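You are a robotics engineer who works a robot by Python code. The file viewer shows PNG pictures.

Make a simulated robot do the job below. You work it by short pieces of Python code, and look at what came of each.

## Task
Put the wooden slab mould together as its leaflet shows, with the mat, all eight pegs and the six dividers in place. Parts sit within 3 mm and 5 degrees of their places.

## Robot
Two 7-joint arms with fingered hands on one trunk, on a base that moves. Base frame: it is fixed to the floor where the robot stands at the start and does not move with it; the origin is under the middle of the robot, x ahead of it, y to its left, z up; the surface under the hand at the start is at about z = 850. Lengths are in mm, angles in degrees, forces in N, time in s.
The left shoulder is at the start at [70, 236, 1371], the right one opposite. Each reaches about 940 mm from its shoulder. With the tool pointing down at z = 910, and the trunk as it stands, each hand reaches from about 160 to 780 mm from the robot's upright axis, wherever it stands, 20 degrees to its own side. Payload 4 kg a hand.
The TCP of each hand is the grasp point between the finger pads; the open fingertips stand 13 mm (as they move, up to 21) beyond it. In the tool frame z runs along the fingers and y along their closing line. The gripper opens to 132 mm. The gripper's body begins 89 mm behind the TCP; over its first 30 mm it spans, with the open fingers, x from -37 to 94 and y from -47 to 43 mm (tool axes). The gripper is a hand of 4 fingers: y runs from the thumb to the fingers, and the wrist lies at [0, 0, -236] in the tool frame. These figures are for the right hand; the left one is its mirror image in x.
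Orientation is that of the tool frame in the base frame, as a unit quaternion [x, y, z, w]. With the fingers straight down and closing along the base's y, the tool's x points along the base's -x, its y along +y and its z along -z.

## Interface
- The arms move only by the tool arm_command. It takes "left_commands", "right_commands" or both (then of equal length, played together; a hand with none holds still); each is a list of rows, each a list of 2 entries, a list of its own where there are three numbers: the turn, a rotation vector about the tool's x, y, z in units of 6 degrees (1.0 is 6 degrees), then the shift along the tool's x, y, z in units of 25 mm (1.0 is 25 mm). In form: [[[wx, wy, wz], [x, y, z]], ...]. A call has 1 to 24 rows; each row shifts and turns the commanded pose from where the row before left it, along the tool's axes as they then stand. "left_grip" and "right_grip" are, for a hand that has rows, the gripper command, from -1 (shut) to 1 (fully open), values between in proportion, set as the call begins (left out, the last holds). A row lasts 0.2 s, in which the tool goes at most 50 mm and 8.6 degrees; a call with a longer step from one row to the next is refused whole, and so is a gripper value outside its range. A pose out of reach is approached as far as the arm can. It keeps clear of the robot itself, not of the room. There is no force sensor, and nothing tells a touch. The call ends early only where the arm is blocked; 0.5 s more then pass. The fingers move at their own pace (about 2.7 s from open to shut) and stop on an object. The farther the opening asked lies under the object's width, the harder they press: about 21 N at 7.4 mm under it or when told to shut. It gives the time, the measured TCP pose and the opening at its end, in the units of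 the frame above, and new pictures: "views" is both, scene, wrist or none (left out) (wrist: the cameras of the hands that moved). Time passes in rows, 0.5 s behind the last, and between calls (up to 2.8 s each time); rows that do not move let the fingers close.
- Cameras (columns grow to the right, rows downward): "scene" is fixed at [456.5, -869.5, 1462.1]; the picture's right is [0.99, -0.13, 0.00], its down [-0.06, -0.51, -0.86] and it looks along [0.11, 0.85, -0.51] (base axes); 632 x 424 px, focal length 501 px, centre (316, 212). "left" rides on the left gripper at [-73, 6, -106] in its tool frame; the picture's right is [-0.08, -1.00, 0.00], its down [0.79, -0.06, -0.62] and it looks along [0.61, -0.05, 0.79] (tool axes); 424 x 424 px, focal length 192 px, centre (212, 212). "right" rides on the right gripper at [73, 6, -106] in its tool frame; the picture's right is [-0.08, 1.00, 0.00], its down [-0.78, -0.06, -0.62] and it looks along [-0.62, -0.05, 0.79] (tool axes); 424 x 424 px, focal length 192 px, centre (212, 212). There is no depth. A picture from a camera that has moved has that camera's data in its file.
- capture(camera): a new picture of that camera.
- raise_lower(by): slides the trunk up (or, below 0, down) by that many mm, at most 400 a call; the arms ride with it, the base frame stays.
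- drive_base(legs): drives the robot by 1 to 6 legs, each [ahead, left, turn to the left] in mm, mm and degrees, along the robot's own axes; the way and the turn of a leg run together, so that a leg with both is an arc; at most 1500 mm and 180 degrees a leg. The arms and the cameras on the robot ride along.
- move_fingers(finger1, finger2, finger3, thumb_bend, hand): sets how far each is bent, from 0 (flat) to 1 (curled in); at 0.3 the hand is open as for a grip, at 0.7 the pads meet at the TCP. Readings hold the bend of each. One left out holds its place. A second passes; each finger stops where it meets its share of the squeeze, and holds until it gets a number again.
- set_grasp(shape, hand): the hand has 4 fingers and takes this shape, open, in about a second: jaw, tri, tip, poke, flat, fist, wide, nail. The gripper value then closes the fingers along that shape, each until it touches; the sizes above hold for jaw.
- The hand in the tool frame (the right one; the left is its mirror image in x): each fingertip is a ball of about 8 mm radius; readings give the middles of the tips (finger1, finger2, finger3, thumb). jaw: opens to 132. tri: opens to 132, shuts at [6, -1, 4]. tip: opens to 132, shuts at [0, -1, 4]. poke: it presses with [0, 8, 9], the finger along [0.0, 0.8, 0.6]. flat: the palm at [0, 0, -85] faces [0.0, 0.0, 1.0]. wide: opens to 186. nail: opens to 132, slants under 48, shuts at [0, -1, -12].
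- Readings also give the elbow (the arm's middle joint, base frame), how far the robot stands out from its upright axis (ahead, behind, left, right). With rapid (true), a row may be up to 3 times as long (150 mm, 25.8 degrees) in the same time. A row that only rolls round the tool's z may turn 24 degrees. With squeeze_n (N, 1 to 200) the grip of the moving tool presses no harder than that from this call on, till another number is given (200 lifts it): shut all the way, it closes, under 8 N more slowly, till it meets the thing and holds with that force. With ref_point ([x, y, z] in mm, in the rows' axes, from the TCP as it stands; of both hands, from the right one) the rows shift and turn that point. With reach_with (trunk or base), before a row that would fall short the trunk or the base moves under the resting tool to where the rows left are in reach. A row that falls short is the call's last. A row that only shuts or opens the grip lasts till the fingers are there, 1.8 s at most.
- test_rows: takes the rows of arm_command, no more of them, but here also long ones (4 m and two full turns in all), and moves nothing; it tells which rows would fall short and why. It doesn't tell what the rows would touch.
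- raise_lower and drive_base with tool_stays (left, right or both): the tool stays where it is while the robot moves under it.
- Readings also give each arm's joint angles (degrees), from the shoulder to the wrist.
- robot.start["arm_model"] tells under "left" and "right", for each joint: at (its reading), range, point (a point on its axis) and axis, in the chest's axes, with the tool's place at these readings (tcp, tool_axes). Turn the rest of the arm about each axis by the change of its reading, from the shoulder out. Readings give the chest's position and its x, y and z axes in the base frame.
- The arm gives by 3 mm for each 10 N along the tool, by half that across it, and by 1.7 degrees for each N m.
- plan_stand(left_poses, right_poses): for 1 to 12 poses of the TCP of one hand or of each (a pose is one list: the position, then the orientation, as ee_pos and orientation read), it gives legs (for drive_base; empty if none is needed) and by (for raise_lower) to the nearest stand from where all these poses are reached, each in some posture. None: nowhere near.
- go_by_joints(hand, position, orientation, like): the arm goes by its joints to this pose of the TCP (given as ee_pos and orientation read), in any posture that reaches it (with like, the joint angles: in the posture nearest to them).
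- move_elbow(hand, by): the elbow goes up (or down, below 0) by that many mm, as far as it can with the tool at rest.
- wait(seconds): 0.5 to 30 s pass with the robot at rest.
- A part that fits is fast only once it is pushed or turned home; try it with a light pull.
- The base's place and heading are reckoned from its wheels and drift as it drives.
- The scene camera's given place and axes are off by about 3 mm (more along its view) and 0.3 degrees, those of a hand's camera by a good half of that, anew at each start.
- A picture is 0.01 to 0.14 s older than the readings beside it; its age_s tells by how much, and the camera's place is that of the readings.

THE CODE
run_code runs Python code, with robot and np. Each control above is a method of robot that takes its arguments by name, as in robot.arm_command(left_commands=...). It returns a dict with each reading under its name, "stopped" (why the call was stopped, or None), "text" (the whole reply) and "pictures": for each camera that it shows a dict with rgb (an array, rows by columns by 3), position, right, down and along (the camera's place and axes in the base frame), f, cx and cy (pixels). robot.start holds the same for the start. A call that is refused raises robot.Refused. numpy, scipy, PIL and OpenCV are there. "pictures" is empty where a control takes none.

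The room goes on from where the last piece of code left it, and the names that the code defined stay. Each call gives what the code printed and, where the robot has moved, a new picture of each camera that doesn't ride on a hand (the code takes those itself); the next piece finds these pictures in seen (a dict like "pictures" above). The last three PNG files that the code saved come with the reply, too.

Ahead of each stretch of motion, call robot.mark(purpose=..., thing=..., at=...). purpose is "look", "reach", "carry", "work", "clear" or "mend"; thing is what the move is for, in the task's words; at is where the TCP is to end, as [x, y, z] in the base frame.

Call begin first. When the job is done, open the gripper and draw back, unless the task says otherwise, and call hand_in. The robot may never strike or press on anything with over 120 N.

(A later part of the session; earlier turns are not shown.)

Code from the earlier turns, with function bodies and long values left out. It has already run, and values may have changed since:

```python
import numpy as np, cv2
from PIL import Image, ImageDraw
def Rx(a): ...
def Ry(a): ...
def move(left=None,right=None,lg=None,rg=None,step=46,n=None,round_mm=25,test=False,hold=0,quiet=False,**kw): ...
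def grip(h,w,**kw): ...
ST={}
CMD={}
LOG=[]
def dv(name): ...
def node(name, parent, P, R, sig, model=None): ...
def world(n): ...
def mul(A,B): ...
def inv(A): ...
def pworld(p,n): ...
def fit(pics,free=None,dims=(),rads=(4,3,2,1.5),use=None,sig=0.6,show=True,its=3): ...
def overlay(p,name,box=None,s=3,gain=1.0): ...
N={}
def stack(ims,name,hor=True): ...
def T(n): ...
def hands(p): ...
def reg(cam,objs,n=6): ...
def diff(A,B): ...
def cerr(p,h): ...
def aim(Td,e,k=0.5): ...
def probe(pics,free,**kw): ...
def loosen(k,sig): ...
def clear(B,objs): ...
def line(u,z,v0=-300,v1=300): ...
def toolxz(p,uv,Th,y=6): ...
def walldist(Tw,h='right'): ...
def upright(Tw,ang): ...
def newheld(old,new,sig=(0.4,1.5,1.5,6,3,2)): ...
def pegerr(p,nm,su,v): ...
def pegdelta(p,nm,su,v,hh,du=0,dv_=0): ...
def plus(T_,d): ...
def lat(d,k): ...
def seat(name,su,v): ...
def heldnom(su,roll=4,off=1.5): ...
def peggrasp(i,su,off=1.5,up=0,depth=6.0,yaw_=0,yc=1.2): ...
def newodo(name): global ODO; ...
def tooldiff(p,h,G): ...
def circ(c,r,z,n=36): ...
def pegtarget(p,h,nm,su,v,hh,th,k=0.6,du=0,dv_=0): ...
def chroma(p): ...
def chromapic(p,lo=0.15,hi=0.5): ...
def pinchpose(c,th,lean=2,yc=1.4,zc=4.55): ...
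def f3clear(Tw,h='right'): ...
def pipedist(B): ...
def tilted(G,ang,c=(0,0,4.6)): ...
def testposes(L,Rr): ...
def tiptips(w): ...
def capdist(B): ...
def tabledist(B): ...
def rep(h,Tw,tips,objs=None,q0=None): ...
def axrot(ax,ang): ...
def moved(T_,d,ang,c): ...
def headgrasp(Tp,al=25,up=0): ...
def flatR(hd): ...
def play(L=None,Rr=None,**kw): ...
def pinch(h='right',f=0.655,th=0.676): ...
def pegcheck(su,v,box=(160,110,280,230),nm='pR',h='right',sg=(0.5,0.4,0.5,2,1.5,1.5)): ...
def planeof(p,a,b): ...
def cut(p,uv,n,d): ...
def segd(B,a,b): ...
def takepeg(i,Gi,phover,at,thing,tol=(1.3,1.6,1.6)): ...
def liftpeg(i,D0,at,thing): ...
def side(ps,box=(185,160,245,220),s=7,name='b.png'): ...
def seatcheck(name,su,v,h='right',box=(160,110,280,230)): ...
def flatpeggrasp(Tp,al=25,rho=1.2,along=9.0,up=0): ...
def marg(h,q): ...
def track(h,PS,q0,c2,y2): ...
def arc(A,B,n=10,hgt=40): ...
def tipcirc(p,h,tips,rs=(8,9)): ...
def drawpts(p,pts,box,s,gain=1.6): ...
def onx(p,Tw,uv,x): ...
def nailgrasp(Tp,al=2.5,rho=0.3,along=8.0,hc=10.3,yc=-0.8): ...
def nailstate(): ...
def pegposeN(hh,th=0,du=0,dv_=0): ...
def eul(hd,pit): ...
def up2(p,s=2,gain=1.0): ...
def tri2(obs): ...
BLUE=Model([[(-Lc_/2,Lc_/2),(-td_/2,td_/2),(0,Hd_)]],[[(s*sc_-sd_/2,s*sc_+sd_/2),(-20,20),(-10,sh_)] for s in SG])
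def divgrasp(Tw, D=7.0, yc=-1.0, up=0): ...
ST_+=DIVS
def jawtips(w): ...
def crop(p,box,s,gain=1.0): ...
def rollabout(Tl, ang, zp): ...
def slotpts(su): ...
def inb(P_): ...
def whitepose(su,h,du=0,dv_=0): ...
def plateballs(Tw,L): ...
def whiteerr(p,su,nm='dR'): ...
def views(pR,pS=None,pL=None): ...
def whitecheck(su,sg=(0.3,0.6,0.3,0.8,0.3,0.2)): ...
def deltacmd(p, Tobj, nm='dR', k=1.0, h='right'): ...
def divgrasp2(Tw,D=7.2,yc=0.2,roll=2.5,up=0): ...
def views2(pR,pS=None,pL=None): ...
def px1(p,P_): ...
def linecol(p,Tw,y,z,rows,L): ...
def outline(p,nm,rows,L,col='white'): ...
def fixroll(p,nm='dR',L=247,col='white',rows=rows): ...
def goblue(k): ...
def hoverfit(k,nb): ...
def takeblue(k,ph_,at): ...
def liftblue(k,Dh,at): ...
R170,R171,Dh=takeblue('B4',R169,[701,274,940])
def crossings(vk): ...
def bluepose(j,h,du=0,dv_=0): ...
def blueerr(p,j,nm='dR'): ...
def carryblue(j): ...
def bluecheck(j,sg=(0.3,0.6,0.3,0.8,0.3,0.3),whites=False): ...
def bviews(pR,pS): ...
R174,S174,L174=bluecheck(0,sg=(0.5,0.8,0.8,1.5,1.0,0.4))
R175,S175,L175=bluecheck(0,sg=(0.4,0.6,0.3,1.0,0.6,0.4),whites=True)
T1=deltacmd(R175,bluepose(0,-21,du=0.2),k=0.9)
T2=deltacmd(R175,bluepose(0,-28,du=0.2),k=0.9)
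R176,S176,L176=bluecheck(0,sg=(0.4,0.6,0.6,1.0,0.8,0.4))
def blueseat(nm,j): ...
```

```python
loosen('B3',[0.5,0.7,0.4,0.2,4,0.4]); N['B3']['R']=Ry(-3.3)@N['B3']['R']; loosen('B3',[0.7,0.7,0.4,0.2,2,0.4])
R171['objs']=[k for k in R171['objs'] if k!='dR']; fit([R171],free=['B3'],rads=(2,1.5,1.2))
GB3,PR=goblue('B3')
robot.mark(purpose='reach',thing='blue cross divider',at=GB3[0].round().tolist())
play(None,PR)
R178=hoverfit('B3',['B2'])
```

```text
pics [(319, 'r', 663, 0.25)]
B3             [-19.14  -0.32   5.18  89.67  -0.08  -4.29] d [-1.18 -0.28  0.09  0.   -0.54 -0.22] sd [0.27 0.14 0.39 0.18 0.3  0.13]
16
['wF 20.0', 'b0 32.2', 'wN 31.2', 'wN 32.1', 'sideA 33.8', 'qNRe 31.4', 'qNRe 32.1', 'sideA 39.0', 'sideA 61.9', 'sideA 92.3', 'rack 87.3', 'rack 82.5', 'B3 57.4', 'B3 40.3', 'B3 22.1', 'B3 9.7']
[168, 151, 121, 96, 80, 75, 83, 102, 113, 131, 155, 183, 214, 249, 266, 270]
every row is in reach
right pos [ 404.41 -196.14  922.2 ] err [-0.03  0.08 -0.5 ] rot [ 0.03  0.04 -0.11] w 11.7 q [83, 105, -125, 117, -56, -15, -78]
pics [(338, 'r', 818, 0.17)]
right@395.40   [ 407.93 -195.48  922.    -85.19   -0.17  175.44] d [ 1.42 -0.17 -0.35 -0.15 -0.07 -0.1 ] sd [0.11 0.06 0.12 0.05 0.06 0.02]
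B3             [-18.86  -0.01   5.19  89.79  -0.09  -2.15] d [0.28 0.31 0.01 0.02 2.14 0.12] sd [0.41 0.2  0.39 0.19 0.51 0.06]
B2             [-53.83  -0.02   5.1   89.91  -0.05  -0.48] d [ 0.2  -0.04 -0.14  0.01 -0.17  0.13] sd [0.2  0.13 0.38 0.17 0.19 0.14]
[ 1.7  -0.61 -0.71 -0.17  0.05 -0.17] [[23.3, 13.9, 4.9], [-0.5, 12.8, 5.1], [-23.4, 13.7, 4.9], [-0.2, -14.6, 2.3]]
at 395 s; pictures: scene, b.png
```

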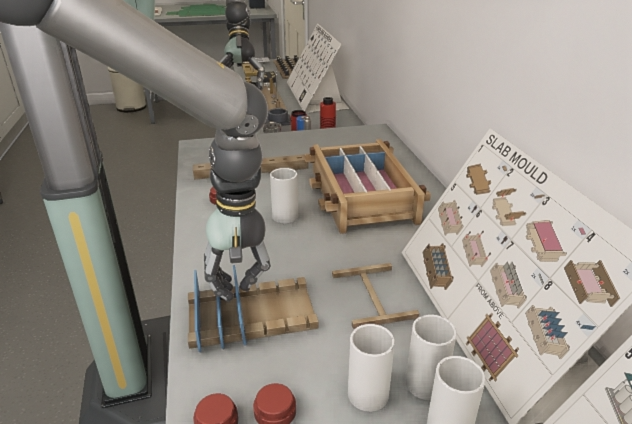

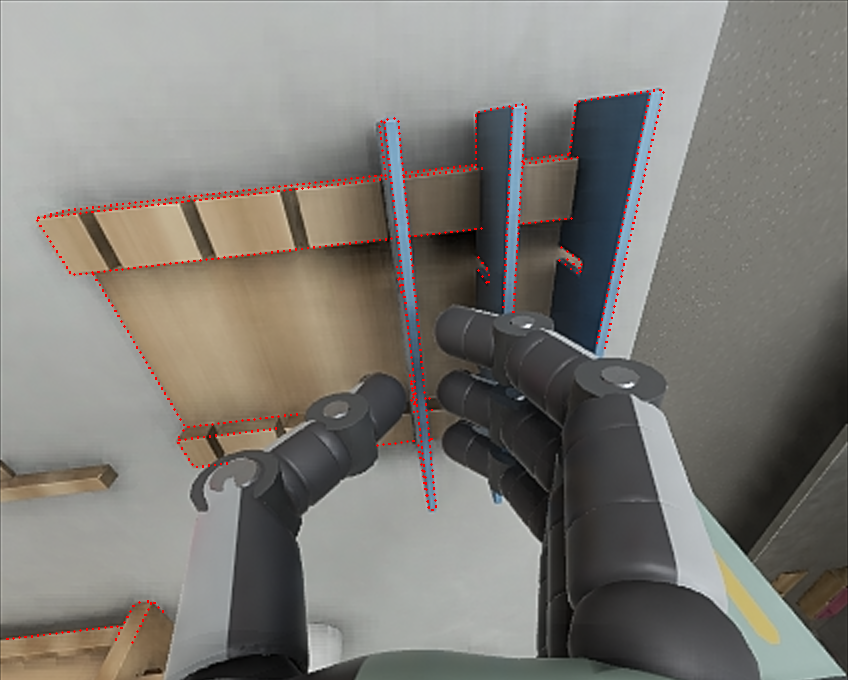

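```python
def takeblue(k,ph_,at,D=6.6):
    G0=divgrasp2(world(k),D=D,yc=0.0,roll=4.5); G=aim(G0,cerr(ph_,'right'),0.55)
    move(right=[plus(G,[0,0,15]),plus(G,[0,0,6]),G],n=3,round_mm=0)
    p=reg('right',ST_); fit([p],free=hands(p)[1:],show=False); e=diff(pworld(p,'right'),G0); print('off',e,probe([p],[k]),ST['right_fingertips'])
    Dh=mul(inv(pworld(p,'right')),world(k)); print(Dh[0]); overlay(p,'b.png',s=1)
    if abs(e[0])>2.2 or abs(e[1])>3 or e[2]>1.6 or e[2]<-2.5: print('not closed'); return p,None,Dh
    return (p,)+liftblue(k,Dh,at)
R179,R180,Dh=takeblue('B3',R178,[705,226,945])
```

```text
right pos [ 404.22 -194.74  901.3 ] err [-1.03  0.7  -0.49] rot [ 0.01  0.15 -0.32] w 11.7 q [76, 100, -125, 114, -48, -15, -78]
off [ 0.22  0.7   0.5  -0.22 -0.01 -0.29] {'B3': array([ 1.08, -0.01, -0.14,  0.02, -1.49,  0.12])} [[23.3, 13.9, 4.9], [-0.5, 12.8, 5.1], [-23.4, 13.7, 4.9], [-0.2, -14.6, 2.3]]
[ 0.44 -4.55 46.09]
right pos [ 404.52 -194.74  901.5 ] err [-0.73  0.7  -0.29] rot [-0.07  0.07 -0.32] w 0.8 q [76, 100, -125, 114, -48, -15, -78]
  tips [[22.4, 6.9, 5.2], [0.2, 6.7, 4.9], [-23.2, 6.6, 5.1], [0.0, -9.9, 3.1]]
right pos [ 410.92 -193.17  963.6 ] err [-0.32  0.27 -0.19] rot [-0.04 -0.09  0.16] w 1.0 q [78, 107, -113, 121, -62, -13, -76]
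[[22.4, 6.9, 5.2], [0.2, 6.7, 4.9], [-23.2, 6.6, 5.1], [0.5, -8.8, 2.2]] 1.0
pics [(340, 'r', 841, 0.13), (341, 's', 1195, 0.16)]
dR             [  0.18  -4.83  45.41 179.16   0.5  173.59] d [-0.25 -1.24  0.12  0.39 -0.23 -0.52] sd [0.34 0.27 0.52 0.32 0.43 0.06]
at 399 s; pictures: scene, b.png, a.png
```

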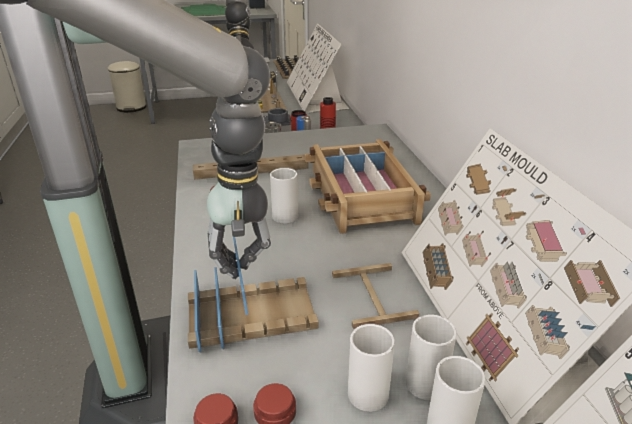

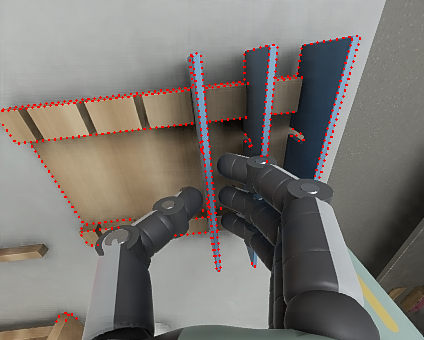

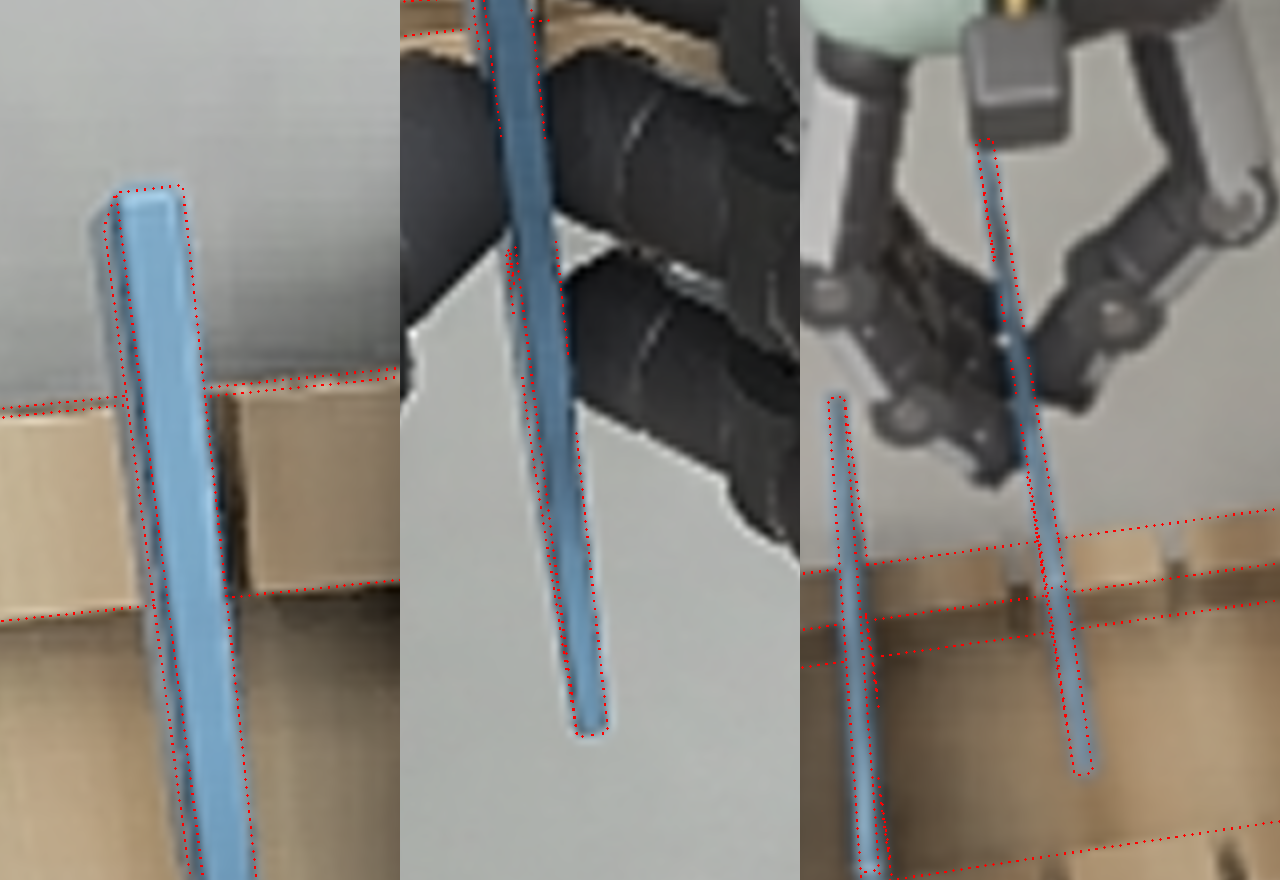

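```python
def refit_roll(p,add):
    zt_=(T('dR')[0]+T('dR')[1][:,2]*dv('Hd')); Rr=Rx(add); N['dR']['P'],N['dR']['R']=zt_+Rr@(T('dR')[0]-zt_),Rr@T('dR')[1]
    loosen('dR',[0.3,1,0.3,1,0.3,0.3]); fit([p],free=['dR'],rads=(1.2,1.2)); print('roll',np.degrees(T('dR')[1][1,2]))
refit_roll(R180,1.3)
PR=carryblue(1)
play(None,PR)
R181,S181,L181=bluecheck(1,sg=(0.6,0.8,0.6,0.6,0.7,0.6),whites=True); bviews(R181,S181)
```

```text
pics [(340, 'r', 964, 0.15)]
dR             [  0.15  -5.92  45.35 179.17   0.53 172.21] d [-0.04 -0.02  0.07  0.08 -0.04  0.02] sd [0.18 0.09 0.27 0.1  0.22 0.05]
roll 7.753541684177293
19
['B2 66.1/B2 49.8/p224/l326', 'B2 87.1/B2 69.0/p211/l312', 'B2 108.5/rack 75.8/p187/l285', 'rack 110.6/rack 77.2/p161/l258', 'rack 111.6/rack 78.3/p137/l231', 'rack 116.2/rack 87.8/p116/l193', 'sideA 105.2/endR 100.2/p97/l157', 'sideA 83.9/sideA 73.3/p83/l122', 'sideA 68.3/sideA 44.0/p75/l90', 'sideA 57.0/sideA 22.5/p72/l70', 'qNRe 52.5/qNRe 17.0/p62/l83', 'endR 54.0/sideA 20.7/p57/l112', 'wN 54.2/sideA 20.7/p62/l148', 'wN 54.1/sideA 20.7/p75/l187', 'wN 54.7/sideA 20.8/p93/l217', 'wN 54.2/wN 20.9/p110/l239', 'wN 54.2/wN 21.0/p120/l251', 'wN 45.2/wN 12.1/p120/l249', 'wN 40.2/wN 7.3/p120/l249']
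wall 129.3630663520608
every row is in reach
right pos [702.71 226.38 982.5 ] err [-0.56  0.79 -0.01] rot [-0.03 -0.4  -0.01] w 1.1 q [90, 18, -115, 82, -72, -1, -109]
in hand [ 0.53 -5.56 45.3 ] roll 6.92 pitch -0.78 cerr [-1.21  1.4  -0.55  0.01 -0.44 -0.08]
far slot: dv 1.41 h 6.45 | near slot: dv 1.44 h 6.26 | du -0.32 | top leans +v 0.86 deg | ends at u [np.float64(76.1), np.float64(-79.3)]
[[22.4, 6.9, 5.2], [0.2, 6.7, 4.9], [-23.2, 6.6, 5.1], [0.5, -8.8, 2.2]]
[array([25.71, 23.16, 79.54]), array([-28.27,  23.74,  79.7 ])]
at 404 s; pictures: scene, a.png
```

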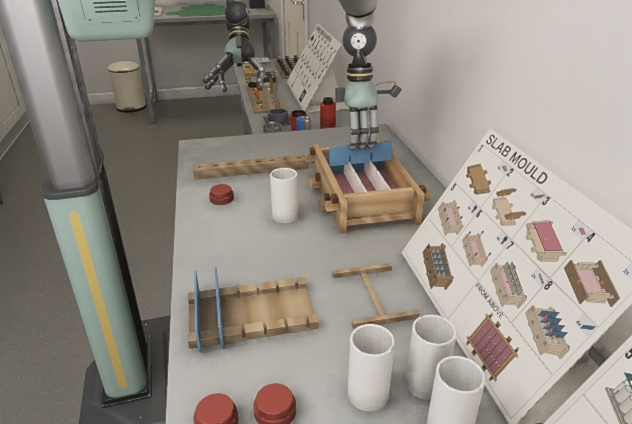

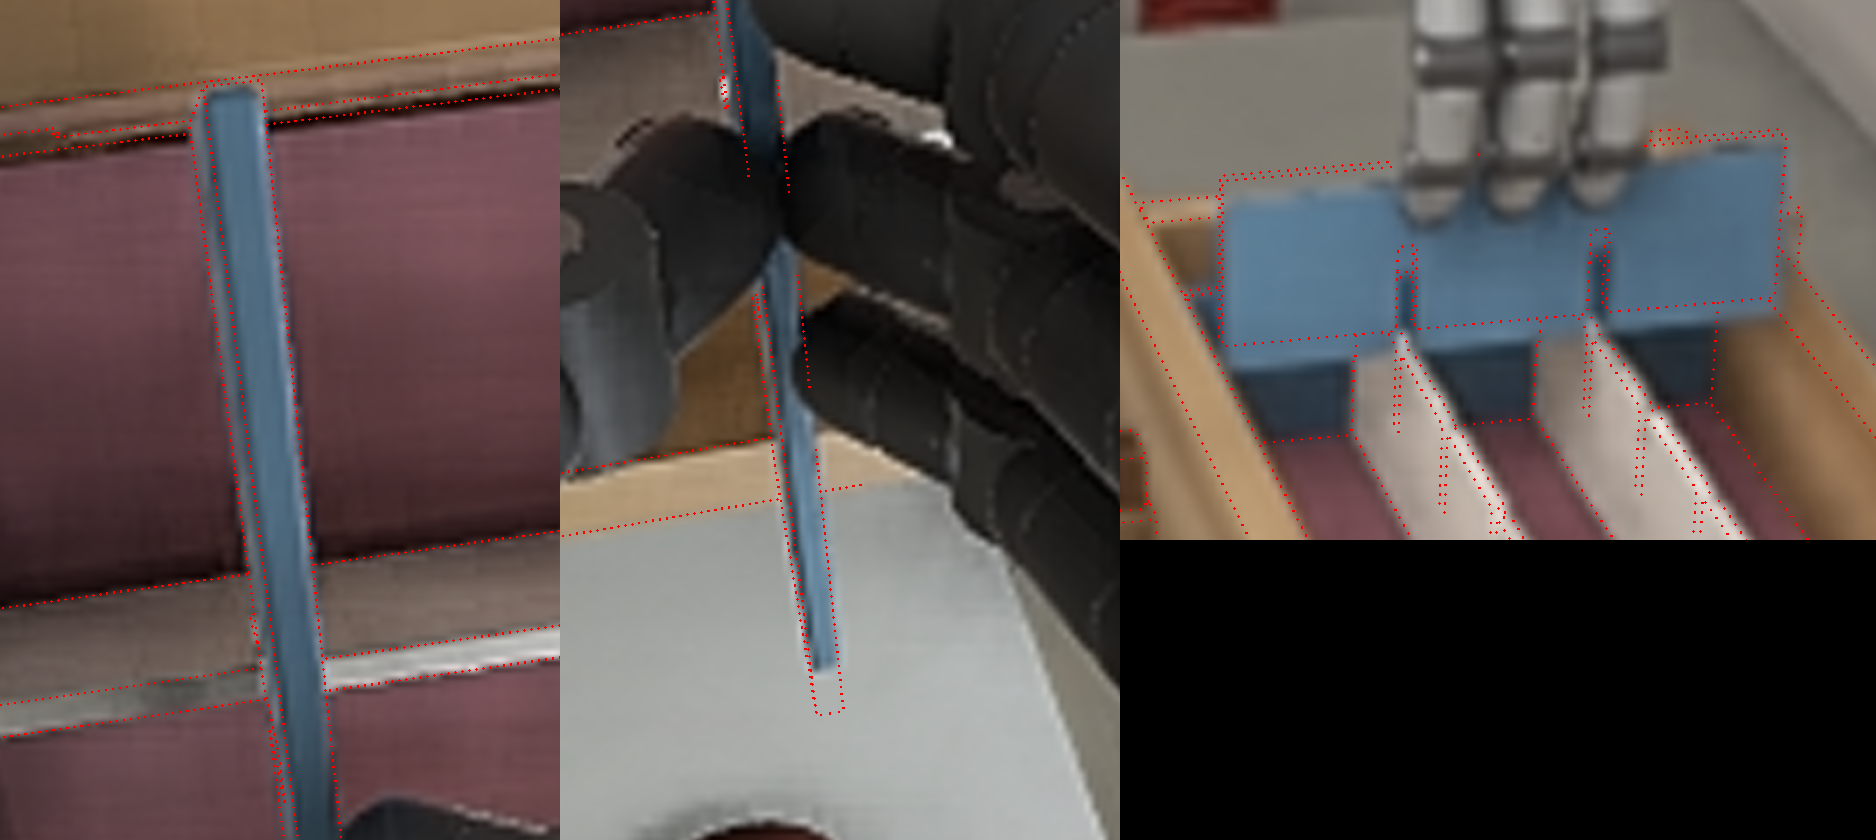

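```python
import inspect
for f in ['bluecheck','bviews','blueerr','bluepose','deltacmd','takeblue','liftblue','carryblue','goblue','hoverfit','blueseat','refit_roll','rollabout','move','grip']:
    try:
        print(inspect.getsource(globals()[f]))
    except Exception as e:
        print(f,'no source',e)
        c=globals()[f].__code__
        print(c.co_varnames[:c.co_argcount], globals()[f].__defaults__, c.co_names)
print(N['dR'])
```

```text
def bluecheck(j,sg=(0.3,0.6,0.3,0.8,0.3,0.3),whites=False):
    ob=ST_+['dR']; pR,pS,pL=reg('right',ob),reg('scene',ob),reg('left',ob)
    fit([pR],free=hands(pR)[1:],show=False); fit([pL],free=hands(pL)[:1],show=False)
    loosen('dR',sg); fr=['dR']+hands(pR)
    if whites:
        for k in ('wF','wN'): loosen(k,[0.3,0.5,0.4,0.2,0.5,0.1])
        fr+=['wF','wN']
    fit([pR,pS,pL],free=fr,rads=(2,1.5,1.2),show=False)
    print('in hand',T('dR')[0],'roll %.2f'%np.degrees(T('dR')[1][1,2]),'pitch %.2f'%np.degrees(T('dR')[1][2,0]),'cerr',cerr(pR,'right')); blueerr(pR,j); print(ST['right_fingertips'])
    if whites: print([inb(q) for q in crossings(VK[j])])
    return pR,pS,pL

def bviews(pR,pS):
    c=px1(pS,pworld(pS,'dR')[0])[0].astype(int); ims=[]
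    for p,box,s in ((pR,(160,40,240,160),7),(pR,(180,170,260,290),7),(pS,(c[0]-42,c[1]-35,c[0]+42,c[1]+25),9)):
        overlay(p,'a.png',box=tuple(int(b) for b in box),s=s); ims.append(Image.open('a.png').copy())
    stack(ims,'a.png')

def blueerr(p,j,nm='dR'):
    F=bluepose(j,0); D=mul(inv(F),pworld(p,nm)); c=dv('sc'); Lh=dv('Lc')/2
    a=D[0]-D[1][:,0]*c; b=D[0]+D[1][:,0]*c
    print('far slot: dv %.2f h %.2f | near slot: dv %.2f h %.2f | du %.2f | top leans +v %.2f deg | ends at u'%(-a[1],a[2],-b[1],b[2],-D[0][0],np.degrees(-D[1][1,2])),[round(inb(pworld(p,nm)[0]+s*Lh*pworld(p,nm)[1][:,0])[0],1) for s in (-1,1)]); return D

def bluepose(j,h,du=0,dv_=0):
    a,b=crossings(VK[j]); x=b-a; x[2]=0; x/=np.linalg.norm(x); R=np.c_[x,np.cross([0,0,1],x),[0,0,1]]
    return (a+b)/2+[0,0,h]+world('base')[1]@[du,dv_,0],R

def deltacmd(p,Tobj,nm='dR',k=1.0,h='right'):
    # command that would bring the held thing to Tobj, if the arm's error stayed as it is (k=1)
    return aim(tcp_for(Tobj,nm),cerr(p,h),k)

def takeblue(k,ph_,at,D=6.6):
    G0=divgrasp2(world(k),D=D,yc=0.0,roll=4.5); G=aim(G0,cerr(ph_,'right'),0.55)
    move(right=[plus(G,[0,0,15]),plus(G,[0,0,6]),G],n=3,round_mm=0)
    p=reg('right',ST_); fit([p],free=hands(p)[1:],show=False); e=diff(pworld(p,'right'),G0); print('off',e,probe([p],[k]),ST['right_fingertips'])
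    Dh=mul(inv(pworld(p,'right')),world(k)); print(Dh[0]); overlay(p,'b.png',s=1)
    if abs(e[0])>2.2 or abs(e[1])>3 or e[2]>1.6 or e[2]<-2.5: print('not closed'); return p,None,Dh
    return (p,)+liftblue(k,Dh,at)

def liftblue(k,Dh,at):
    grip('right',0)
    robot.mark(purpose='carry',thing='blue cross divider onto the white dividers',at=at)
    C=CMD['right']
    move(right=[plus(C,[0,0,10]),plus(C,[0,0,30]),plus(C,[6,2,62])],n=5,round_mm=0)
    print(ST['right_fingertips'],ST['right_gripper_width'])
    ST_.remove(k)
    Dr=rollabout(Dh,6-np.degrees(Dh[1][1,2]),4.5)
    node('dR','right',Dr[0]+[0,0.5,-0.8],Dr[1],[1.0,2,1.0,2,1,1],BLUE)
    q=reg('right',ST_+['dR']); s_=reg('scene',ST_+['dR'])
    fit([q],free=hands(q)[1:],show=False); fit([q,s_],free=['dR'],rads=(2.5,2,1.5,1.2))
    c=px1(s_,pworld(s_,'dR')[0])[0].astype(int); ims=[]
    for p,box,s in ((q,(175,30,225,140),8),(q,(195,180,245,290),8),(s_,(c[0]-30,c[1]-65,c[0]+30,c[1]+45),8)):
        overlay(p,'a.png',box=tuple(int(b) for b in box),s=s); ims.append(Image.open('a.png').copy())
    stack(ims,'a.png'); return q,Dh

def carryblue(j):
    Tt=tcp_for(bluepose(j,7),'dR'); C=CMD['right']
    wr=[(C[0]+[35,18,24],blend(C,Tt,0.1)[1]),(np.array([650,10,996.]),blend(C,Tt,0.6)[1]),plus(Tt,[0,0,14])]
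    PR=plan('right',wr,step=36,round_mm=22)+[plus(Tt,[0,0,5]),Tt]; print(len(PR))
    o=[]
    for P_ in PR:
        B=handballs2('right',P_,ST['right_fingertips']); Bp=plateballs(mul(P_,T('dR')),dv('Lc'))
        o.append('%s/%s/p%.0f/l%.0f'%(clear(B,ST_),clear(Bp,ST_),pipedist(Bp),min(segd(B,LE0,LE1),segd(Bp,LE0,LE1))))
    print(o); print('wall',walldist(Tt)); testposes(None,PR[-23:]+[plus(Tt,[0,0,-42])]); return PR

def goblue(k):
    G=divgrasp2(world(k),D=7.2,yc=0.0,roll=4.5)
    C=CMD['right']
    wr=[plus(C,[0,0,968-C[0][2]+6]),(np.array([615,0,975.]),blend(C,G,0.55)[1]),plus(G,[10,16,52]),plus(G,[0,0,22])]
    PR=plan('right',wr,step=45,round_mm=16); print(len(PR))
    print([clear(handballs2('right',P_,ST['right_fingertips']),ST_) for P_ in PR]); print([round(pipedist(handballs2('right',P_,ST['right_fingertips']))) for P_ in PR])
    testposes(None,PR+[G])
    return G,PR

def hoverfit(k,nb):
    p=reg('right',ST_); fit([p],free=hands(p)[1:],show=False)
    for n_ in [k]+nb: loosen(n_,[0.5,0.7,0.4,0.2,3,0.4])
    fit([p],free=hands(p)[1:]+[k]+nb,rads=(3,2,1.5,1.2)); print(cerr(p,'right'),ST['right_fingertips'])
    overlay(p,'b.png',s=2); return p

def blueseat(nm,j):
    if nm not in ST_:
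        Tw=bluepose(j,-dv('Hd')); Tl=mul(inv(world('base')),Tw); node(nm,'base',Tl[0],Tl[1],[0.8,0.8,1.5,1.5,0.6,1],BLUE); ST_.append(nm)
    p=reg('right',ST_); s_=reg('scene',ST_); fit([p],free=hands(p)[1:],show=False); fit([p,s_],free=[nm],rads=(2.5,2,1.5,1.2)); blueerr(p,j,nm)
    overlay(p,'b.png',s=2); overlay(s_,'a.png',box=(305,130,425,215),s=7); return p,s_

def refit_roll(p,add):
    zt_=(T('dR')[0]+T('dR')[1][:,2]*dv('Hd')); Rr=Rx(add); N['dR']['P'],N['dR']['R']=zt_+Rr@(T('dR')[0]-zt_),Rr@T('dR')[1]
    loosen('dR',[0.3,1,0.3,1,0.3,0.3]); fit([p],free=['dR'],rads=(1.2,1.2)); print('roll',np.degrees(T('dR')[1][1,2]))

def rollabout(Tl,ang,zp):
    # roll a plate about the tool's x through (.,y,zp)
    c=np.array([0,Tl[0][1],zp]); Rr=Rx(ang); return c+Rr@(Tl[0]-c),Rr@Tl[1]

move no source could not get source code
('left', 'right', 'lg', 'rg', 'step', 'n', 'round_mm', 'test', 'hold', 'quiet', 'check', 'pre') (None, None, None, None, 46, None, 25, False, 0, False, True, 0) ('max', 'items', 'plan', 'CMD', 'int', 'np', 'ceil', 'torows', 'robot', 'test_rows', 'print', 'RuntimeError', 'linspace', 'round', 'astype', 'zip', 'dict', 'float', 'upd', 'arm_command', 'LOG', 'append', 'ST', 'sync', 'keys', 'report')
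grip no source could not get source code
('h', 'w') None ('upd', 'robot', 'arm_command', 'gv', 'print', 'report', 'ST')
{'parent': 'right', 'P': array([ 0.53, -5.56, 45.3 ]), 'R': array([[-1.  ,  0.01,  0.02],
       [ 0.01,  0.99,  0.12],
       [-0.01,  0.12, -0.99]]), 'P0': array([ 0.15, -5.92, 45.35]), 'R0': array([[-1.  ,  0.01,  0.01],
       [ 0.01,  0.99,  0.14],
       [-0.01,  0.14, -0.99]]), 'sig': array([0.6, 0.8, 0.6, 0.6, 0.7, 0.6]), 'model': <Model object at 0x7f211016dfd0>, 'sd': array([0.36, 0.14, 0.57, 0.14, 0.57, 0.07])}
at 404 s; pictures: none, as the robot has not moved
```

```python
print(dv('Hd'),dv('Lc'),dv('sc'))
P_old=N['dR']['P'].copy(); R_old=N['dR']['R'].copy()
N['dR']['P']=P_old+R_old[:,2]*(-7.0)
ob=ST_+['dR']; pR,pS,pL=reg('right',ob),reg('scene',ob),reg('left',ob)
fit([pR],free=hands(pR)[1:],show=False); fit([pL],free=hands(pL)[:1],show=False)
loosen('dR',[1,1.0,2.5,1.5,2,0.5])
fit([pR,pS,pL],free=['dR']+hands(pR),rads=(3,2.5,2,1.5,1.2),show=False)
print('in hand',T('dR')[0],'roll %.2f'%np.degrees(T('dR')[1][1,2]),'pitch %.2f'%np.degrees(T('dR')[1][2,0]),'cerr',cerr(pR,'right')); blueerr(pR,1); print(ST['right_fingertips'])
bviews(pR,pS)
overlay(pR,'b.png',s=2)
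Image.fromarray(pR['rgb'] if isinstance(pR,dict) and 'rgb' in pR else pR.rgb).resize((1272,1272),Image.LANCZOS).save('c.png')
```

```text
47.85395869632732 155.46063068367272 26.87674357674176
in hand [ 0.93 -6.08 51.65] roll 7.13 pitch -0.10 cerr [-1.21  1.4  -0.55  0.01 -0.44 -0.08]
far slot: dv 1.07 h 0.42 | near slot: dv 1.08 h -0.41 | du 0.19 | top leans +v 0.65 deg | ends at u [np.float64(76.6), np.float64(-78.8)]
[[22.4, 6.9, 5.2], [0.2, 6.7, 4.9], [-23.2, 6.6, 5.1], [0.5, -8.8, 2.2]]
Traceback (most recent call last):
  File "code295", line 11, in <module>
    Image.fromarray(pR['rgb'] if isinstance(pR,dict) and 'rgb' in pR else pR.rgb).resize((1272,1272),Image.LANCZOS).save('c.png')
    ~~~~~~~~~~~~~~~^^^^^^^^^^^^^^^^^^^^^^^^^^^^^^^^^^^^^^^^^^^^^^^^^^^^^^^^^^^^^^
TypeError: Cannot handle this data type: (1, 1, 3), <f4
at 404 s; pictures: a.png, b.png
```

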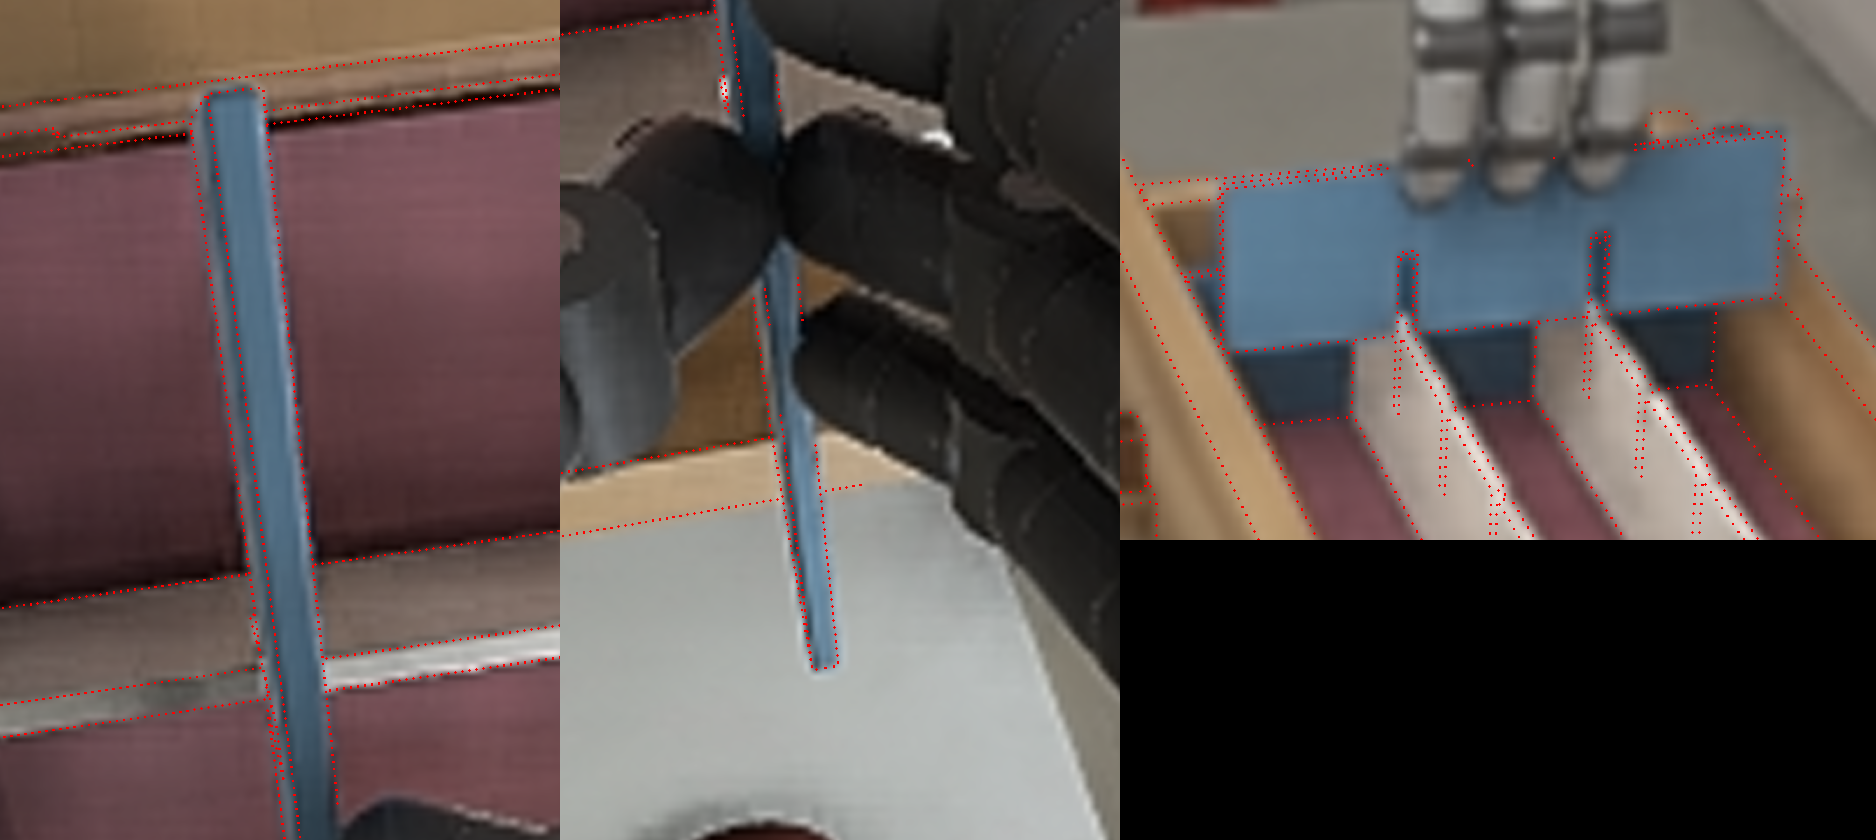

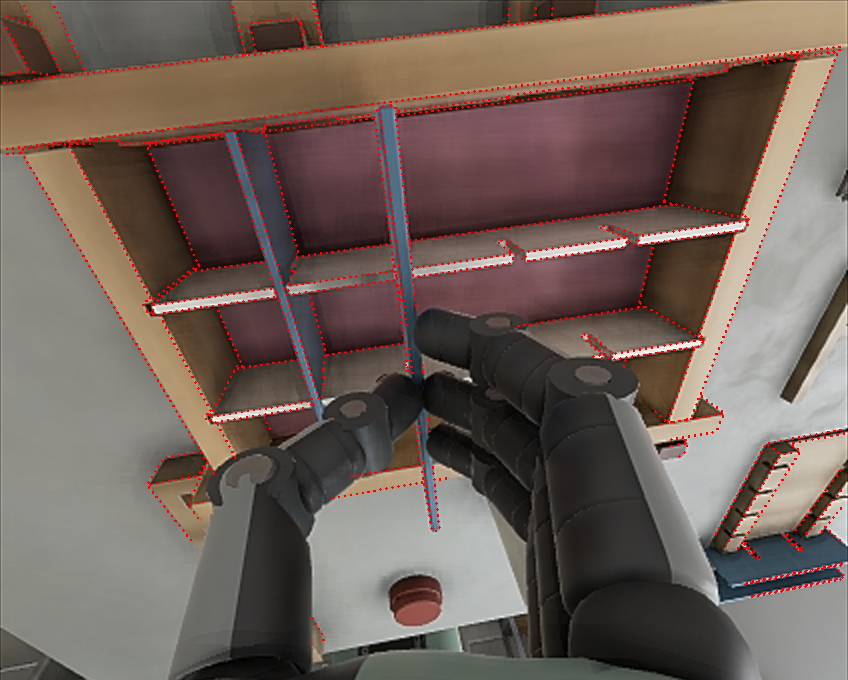

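```python
print(len(LOG), type(LOG[-1]))
try:
    for l in LOG[-16:]:
        print(str(l)[:300])
except Exception as e: print(e)
def raw(p,box,s,gam=0.6):
    a=np.clip(np.asarray(p['rgb'],float),0,255); 
    if a.max()<=1.5: a=a*255
    a=(255*(a/255)**gam).astype(np.uint8)
    return Image.fromarray(a).crop(box).resize(((box[2]-box[0])*s,(box[3]-box[1])*s),Image.BICUBIC)
c=px1(pS,pworld(pS,'dR')[0])[0].astype(int); cl=px1(pL,pworld(pL,'dR')[0])[0].astype(int); print(c,cl)
stack([raw(pR,(170,140,260,280),7,0.5),raw(pS,(c[0]-42,c[1]-40,c[0]+42,c[1]+20),11,0.8)],'a.png')
raw(pL,(cl[0]-40,cl[1]-40,cl[0]+40,cl[1]+30),12,0.8).save('b.png')
print(ST['right_gripper_width'],ST.get('right_finger_bends'),[k for k in ST.keys()])
```

```text
136 <class 'tuple'>
({'stopped': None, 't': 353.0, 'left_ee_pos': [420.6, 621.8, 1011.5], 'left_orientation': [-0.664, 0.664, -0.243, -0.243], 'left_gripper_width': 82.9, 'left_shape': 'tip', 'left_bend': [0.01, 0.44, 0.0, 0.45], 'left_fingertips': [[-22.9, 102.8, -11.3], [0.0, 49.6, 5.3], [23.4, 102.8, -12.1], [-0.1, 
({'stopped': None, 't': 353.9, 'left_ee_pos': [420.7, 621.8, 1011.4], 'left_orientation': [-0.664, 0.664, -0.243, -0.243], 'left_gripper_width': 82.9, 'left_shape': 'tip', 'left_bend': [0.01, 0.44, 0.0, 0.45], 'left_fingertips': [[-22.9, 102.8, -11.3], [0.0, 49.6, 5.3], [23.4, 102.8, -12.1], [-0.1, 
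({'stopped': None, 't': 355.2, 'left_ee_pos': [420.3, 621.9, 1011.6], 'left_orientation': [-0.664, 0.664, -0.243, -0.243], 'left_gripper_width': 82.9, 'left_shape': 'tip', 'left_bend': [0.01, 0.44, 0.0, 0.45], 'left_fingertips': [[-22.9, 102.8, -11.3], [0.0, 49.6, 5.3], [23.4, 102.8, -12.1], [-0.1, 
({'stopped': None, 't': 361.5, 'left_ee_pos': [419.1, 620.8, 1012.3], 'left_orientation': [-0.664, 0.664, -0.243, -0.243], 'left_gripper_width': 82.9, 'left_shape': 'tip', 'left_bend': [0.01, 0.44, 0.0, 0.45], 'left_fingertips': [[-22.9, 102.8, -11.3], [0.0, 49.6, 5.3], [23.4, 102.8, -12.1], [-0.1, 
({'stopped': None, 't': 364.3, 'left_ee_pos': [418.9, 620.8, 1012.3], 'left_orientation': [-0.664, 0.664, -0.243, -0.243], 'left_gripper_width': 82.9, 'left_shape': 'tip', 'left_bend': [0.01, 0.44, 0.0, 0.45], 'left_fingertips': [[-22.9, 102.8, -11.3], [0.0, 49.6, 5.3], [23.4, 102.8, -12.1], [-0.1, 
({'stopped': None, 't': 369.7, 'left_ee_pos': [419.9, 622.4, 1011.2], 'left_orientation': [-0.664, 0.664, -0.243, -0.243], 'left_gripper_width': 82.9, 'left_shape': 'tip', 'left_bend': [0.01, 0.44, 0.0, 0.45], 'left_fingertips': [[-22.9, 102.8, -11.3], [0.0, 49.6, 5.3], [23.4, 102.8, -12.1], [-0.1, 
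({'stopped': None, 't': 370.6, 'left_ee_pos': [419.8, 622.3, 1011.3], 'left_orientation': [-0.664, 0.664, -0.243, -0.243], 'left_gripper_width': 82.9, 'left_shape': 'tip', 'left_bend': [0.01, 0.44, 0.0, 0.45], 'left_fingertips': [[-22.9, 102.8, -11.3], [0.0, 49.6, 5.3], [23.4, 102.8, -12.1], [-0.1, 
({'stopped': None, 't': 372.3, 'left_ee_pos': [419.8, 622.2, 1011.4], 'left_orientation': [-0.664, 0.664, -0.243, -0.243], 'left_gripper_width': 82.9, 'left_shape': 'tip', 'left_bend': [0.01, 0.44, 0.0, 0.45], 'left_fingertips': [[-22.9, 102.8, -11.3], [0.0, 49.6, 5.3], [23.4, 102.8, -12.1], [-0.1, 
({'stopped': None, 't': 378.7, 'left_ee_pos': [419.3, 620.8, 1012.8], 'left_orientation': [0.664, -0.664, 0.243, 0.243], 'left_gripper_width': 82.9, 'left_shape': 'tip', 'left_bend': [0.01, 0.44, 0.0, 0.45], 'left_fingertips': [[-22.9, 102.8, -11.3], [0.0, 49.6, 5.3], [23.4, 102.8, -12.1], [-0.1, -5
({'stopped': None, 't': 381.1, 'left_ee_pos': [419.4, 620.9, 1012.7], 'left_orientation': [0.664, -0.664, 0.243, 0.243], 'left_gripper_width': 82.9, 'left_shape': 'tip', 'left_bend': [0.01, 0.44, 0.0, 0.45], 'left_fingertips': [[-22.9, 102.8, -11.3], [0.0, 49.6, 5.3], [23.4, 102.8, -12.1], [-0.1, -5
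({'stopped': None, 't': 386.8, 'left_ee_pos': [420.5, 622.7, 1010.3], 'left_orientation': [-0.664, 0.664, -0.243, -0.243], 'left_gripper_width': 82.9, 'left_shape': 'tip', 'left_bend': [0.01, 0.44, 0.0, 0.45], 'left_fingertips': [[-22.9, 102.8, -11.3], [0.0, 49.6, 5.3], [23.4, 102.8, -12.1], [-0.1, 
({'stopped': None, 't': 387.7, 'left_ee_pos': [420.4, 622.5, 1010.4], 'left_orientation': [-0.664, 0.664, -0.243, -0.243], 'left_gripper_width': 82.9, 'left_shape': 'tip', 'left_bend': [0.01, 0.44, 0.0, 0.45], 'left_fingertips': [[-22.9, 102.8, -11.3], [0.0, 49.6, 5.3], [23.4, 102.8, -12.1], [-0.1, 
({'stopped': None, 't': 388.8, 'left_ee_pos': [420.4, 622.5, 1010.4], 'left_orientation': [-0.664, 0.664, -0.243, -0.243], 'left_gripper_width': 82.9, 'left_shape': 'tip', 'left_bend': [0.01, 0.44, 0.0, 0.45], 'left_fingertips': [[-22.9, 102.8, -11.3], [0.0, 49.6, 5.3], [23.4, 102.8, -12.1], [-0.1, 
({'stopped': None, 't': 389.9, 'left_ee_pos': [420.2, 622.7, 1010.4], 'left_orientation': [-0.663, 0.664, -0.244, -0.243], 'left_gripper_width': 82.9, 'left_shape': 'tip', 'left_bend': [0.01, 0.44, 0.0, 0.45], 'left_fingertips': [[-22.9, 102.8, -11.3], [0.0, 49.6, 5.3], [23.4, 102.8, -12.1], [-0.1, 
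({'stopped': None, 't': 396.4, 'left_ee_pos': [419.4, 620.2, 1012.3], 'left_orientation': [-0.664, 0.664, -0.244, -0.242], 'left_gripper_width': 82.9, 'left_shape': 'tip', 'left_bend': [0.01, 0.44, 0.0, 0.45], 'left_fingertips': [[-22.9, 102.8, -11.3], [0.0, 49.6, 5.3], [23.4, 102.8, -12.1], [-0.1, 
({'stopped': None, 't': 398.9, 'left_ee_pos': [419.3, 620.3, 1012.2], 'left_orientation': [-0.664, 0.664, -0.243, -0.243], 'left_gripper_width': 82.9, 'left_shape': 'tip', 'left_bend': [0.01, 0.44, 0.0, 0.45], 'left_fingertips': [[-22.9, 102.8, -11.3], [0.0, 49.6, 5.3], [23.4, 102.8, -12.1], [-0.1, 
[360 162] [305 215]
1.1 None ['stopped', 't', 'left_ee_pos', 'left_orientation', 'left_gripper_width', 'left_shape', 'left_bend', 'left_fingertips', 'left_joint angles', 'left_elbow', 'right_ee_pos', 'right_orientation', 'right_gripper_width', 'right_shape', 'right_bend', 'right_fingertips', 'right_joint angles', 'right_elbow', 'trunk travel left (down, up)', 'robot x, y, heading', 'stands out', 'chest position', 'chest axes', "left joints allow a turn about the tool's z of", "right joints allow a turn about the tool's z of"]
at 404 s; pictures: a.png, b.png
```

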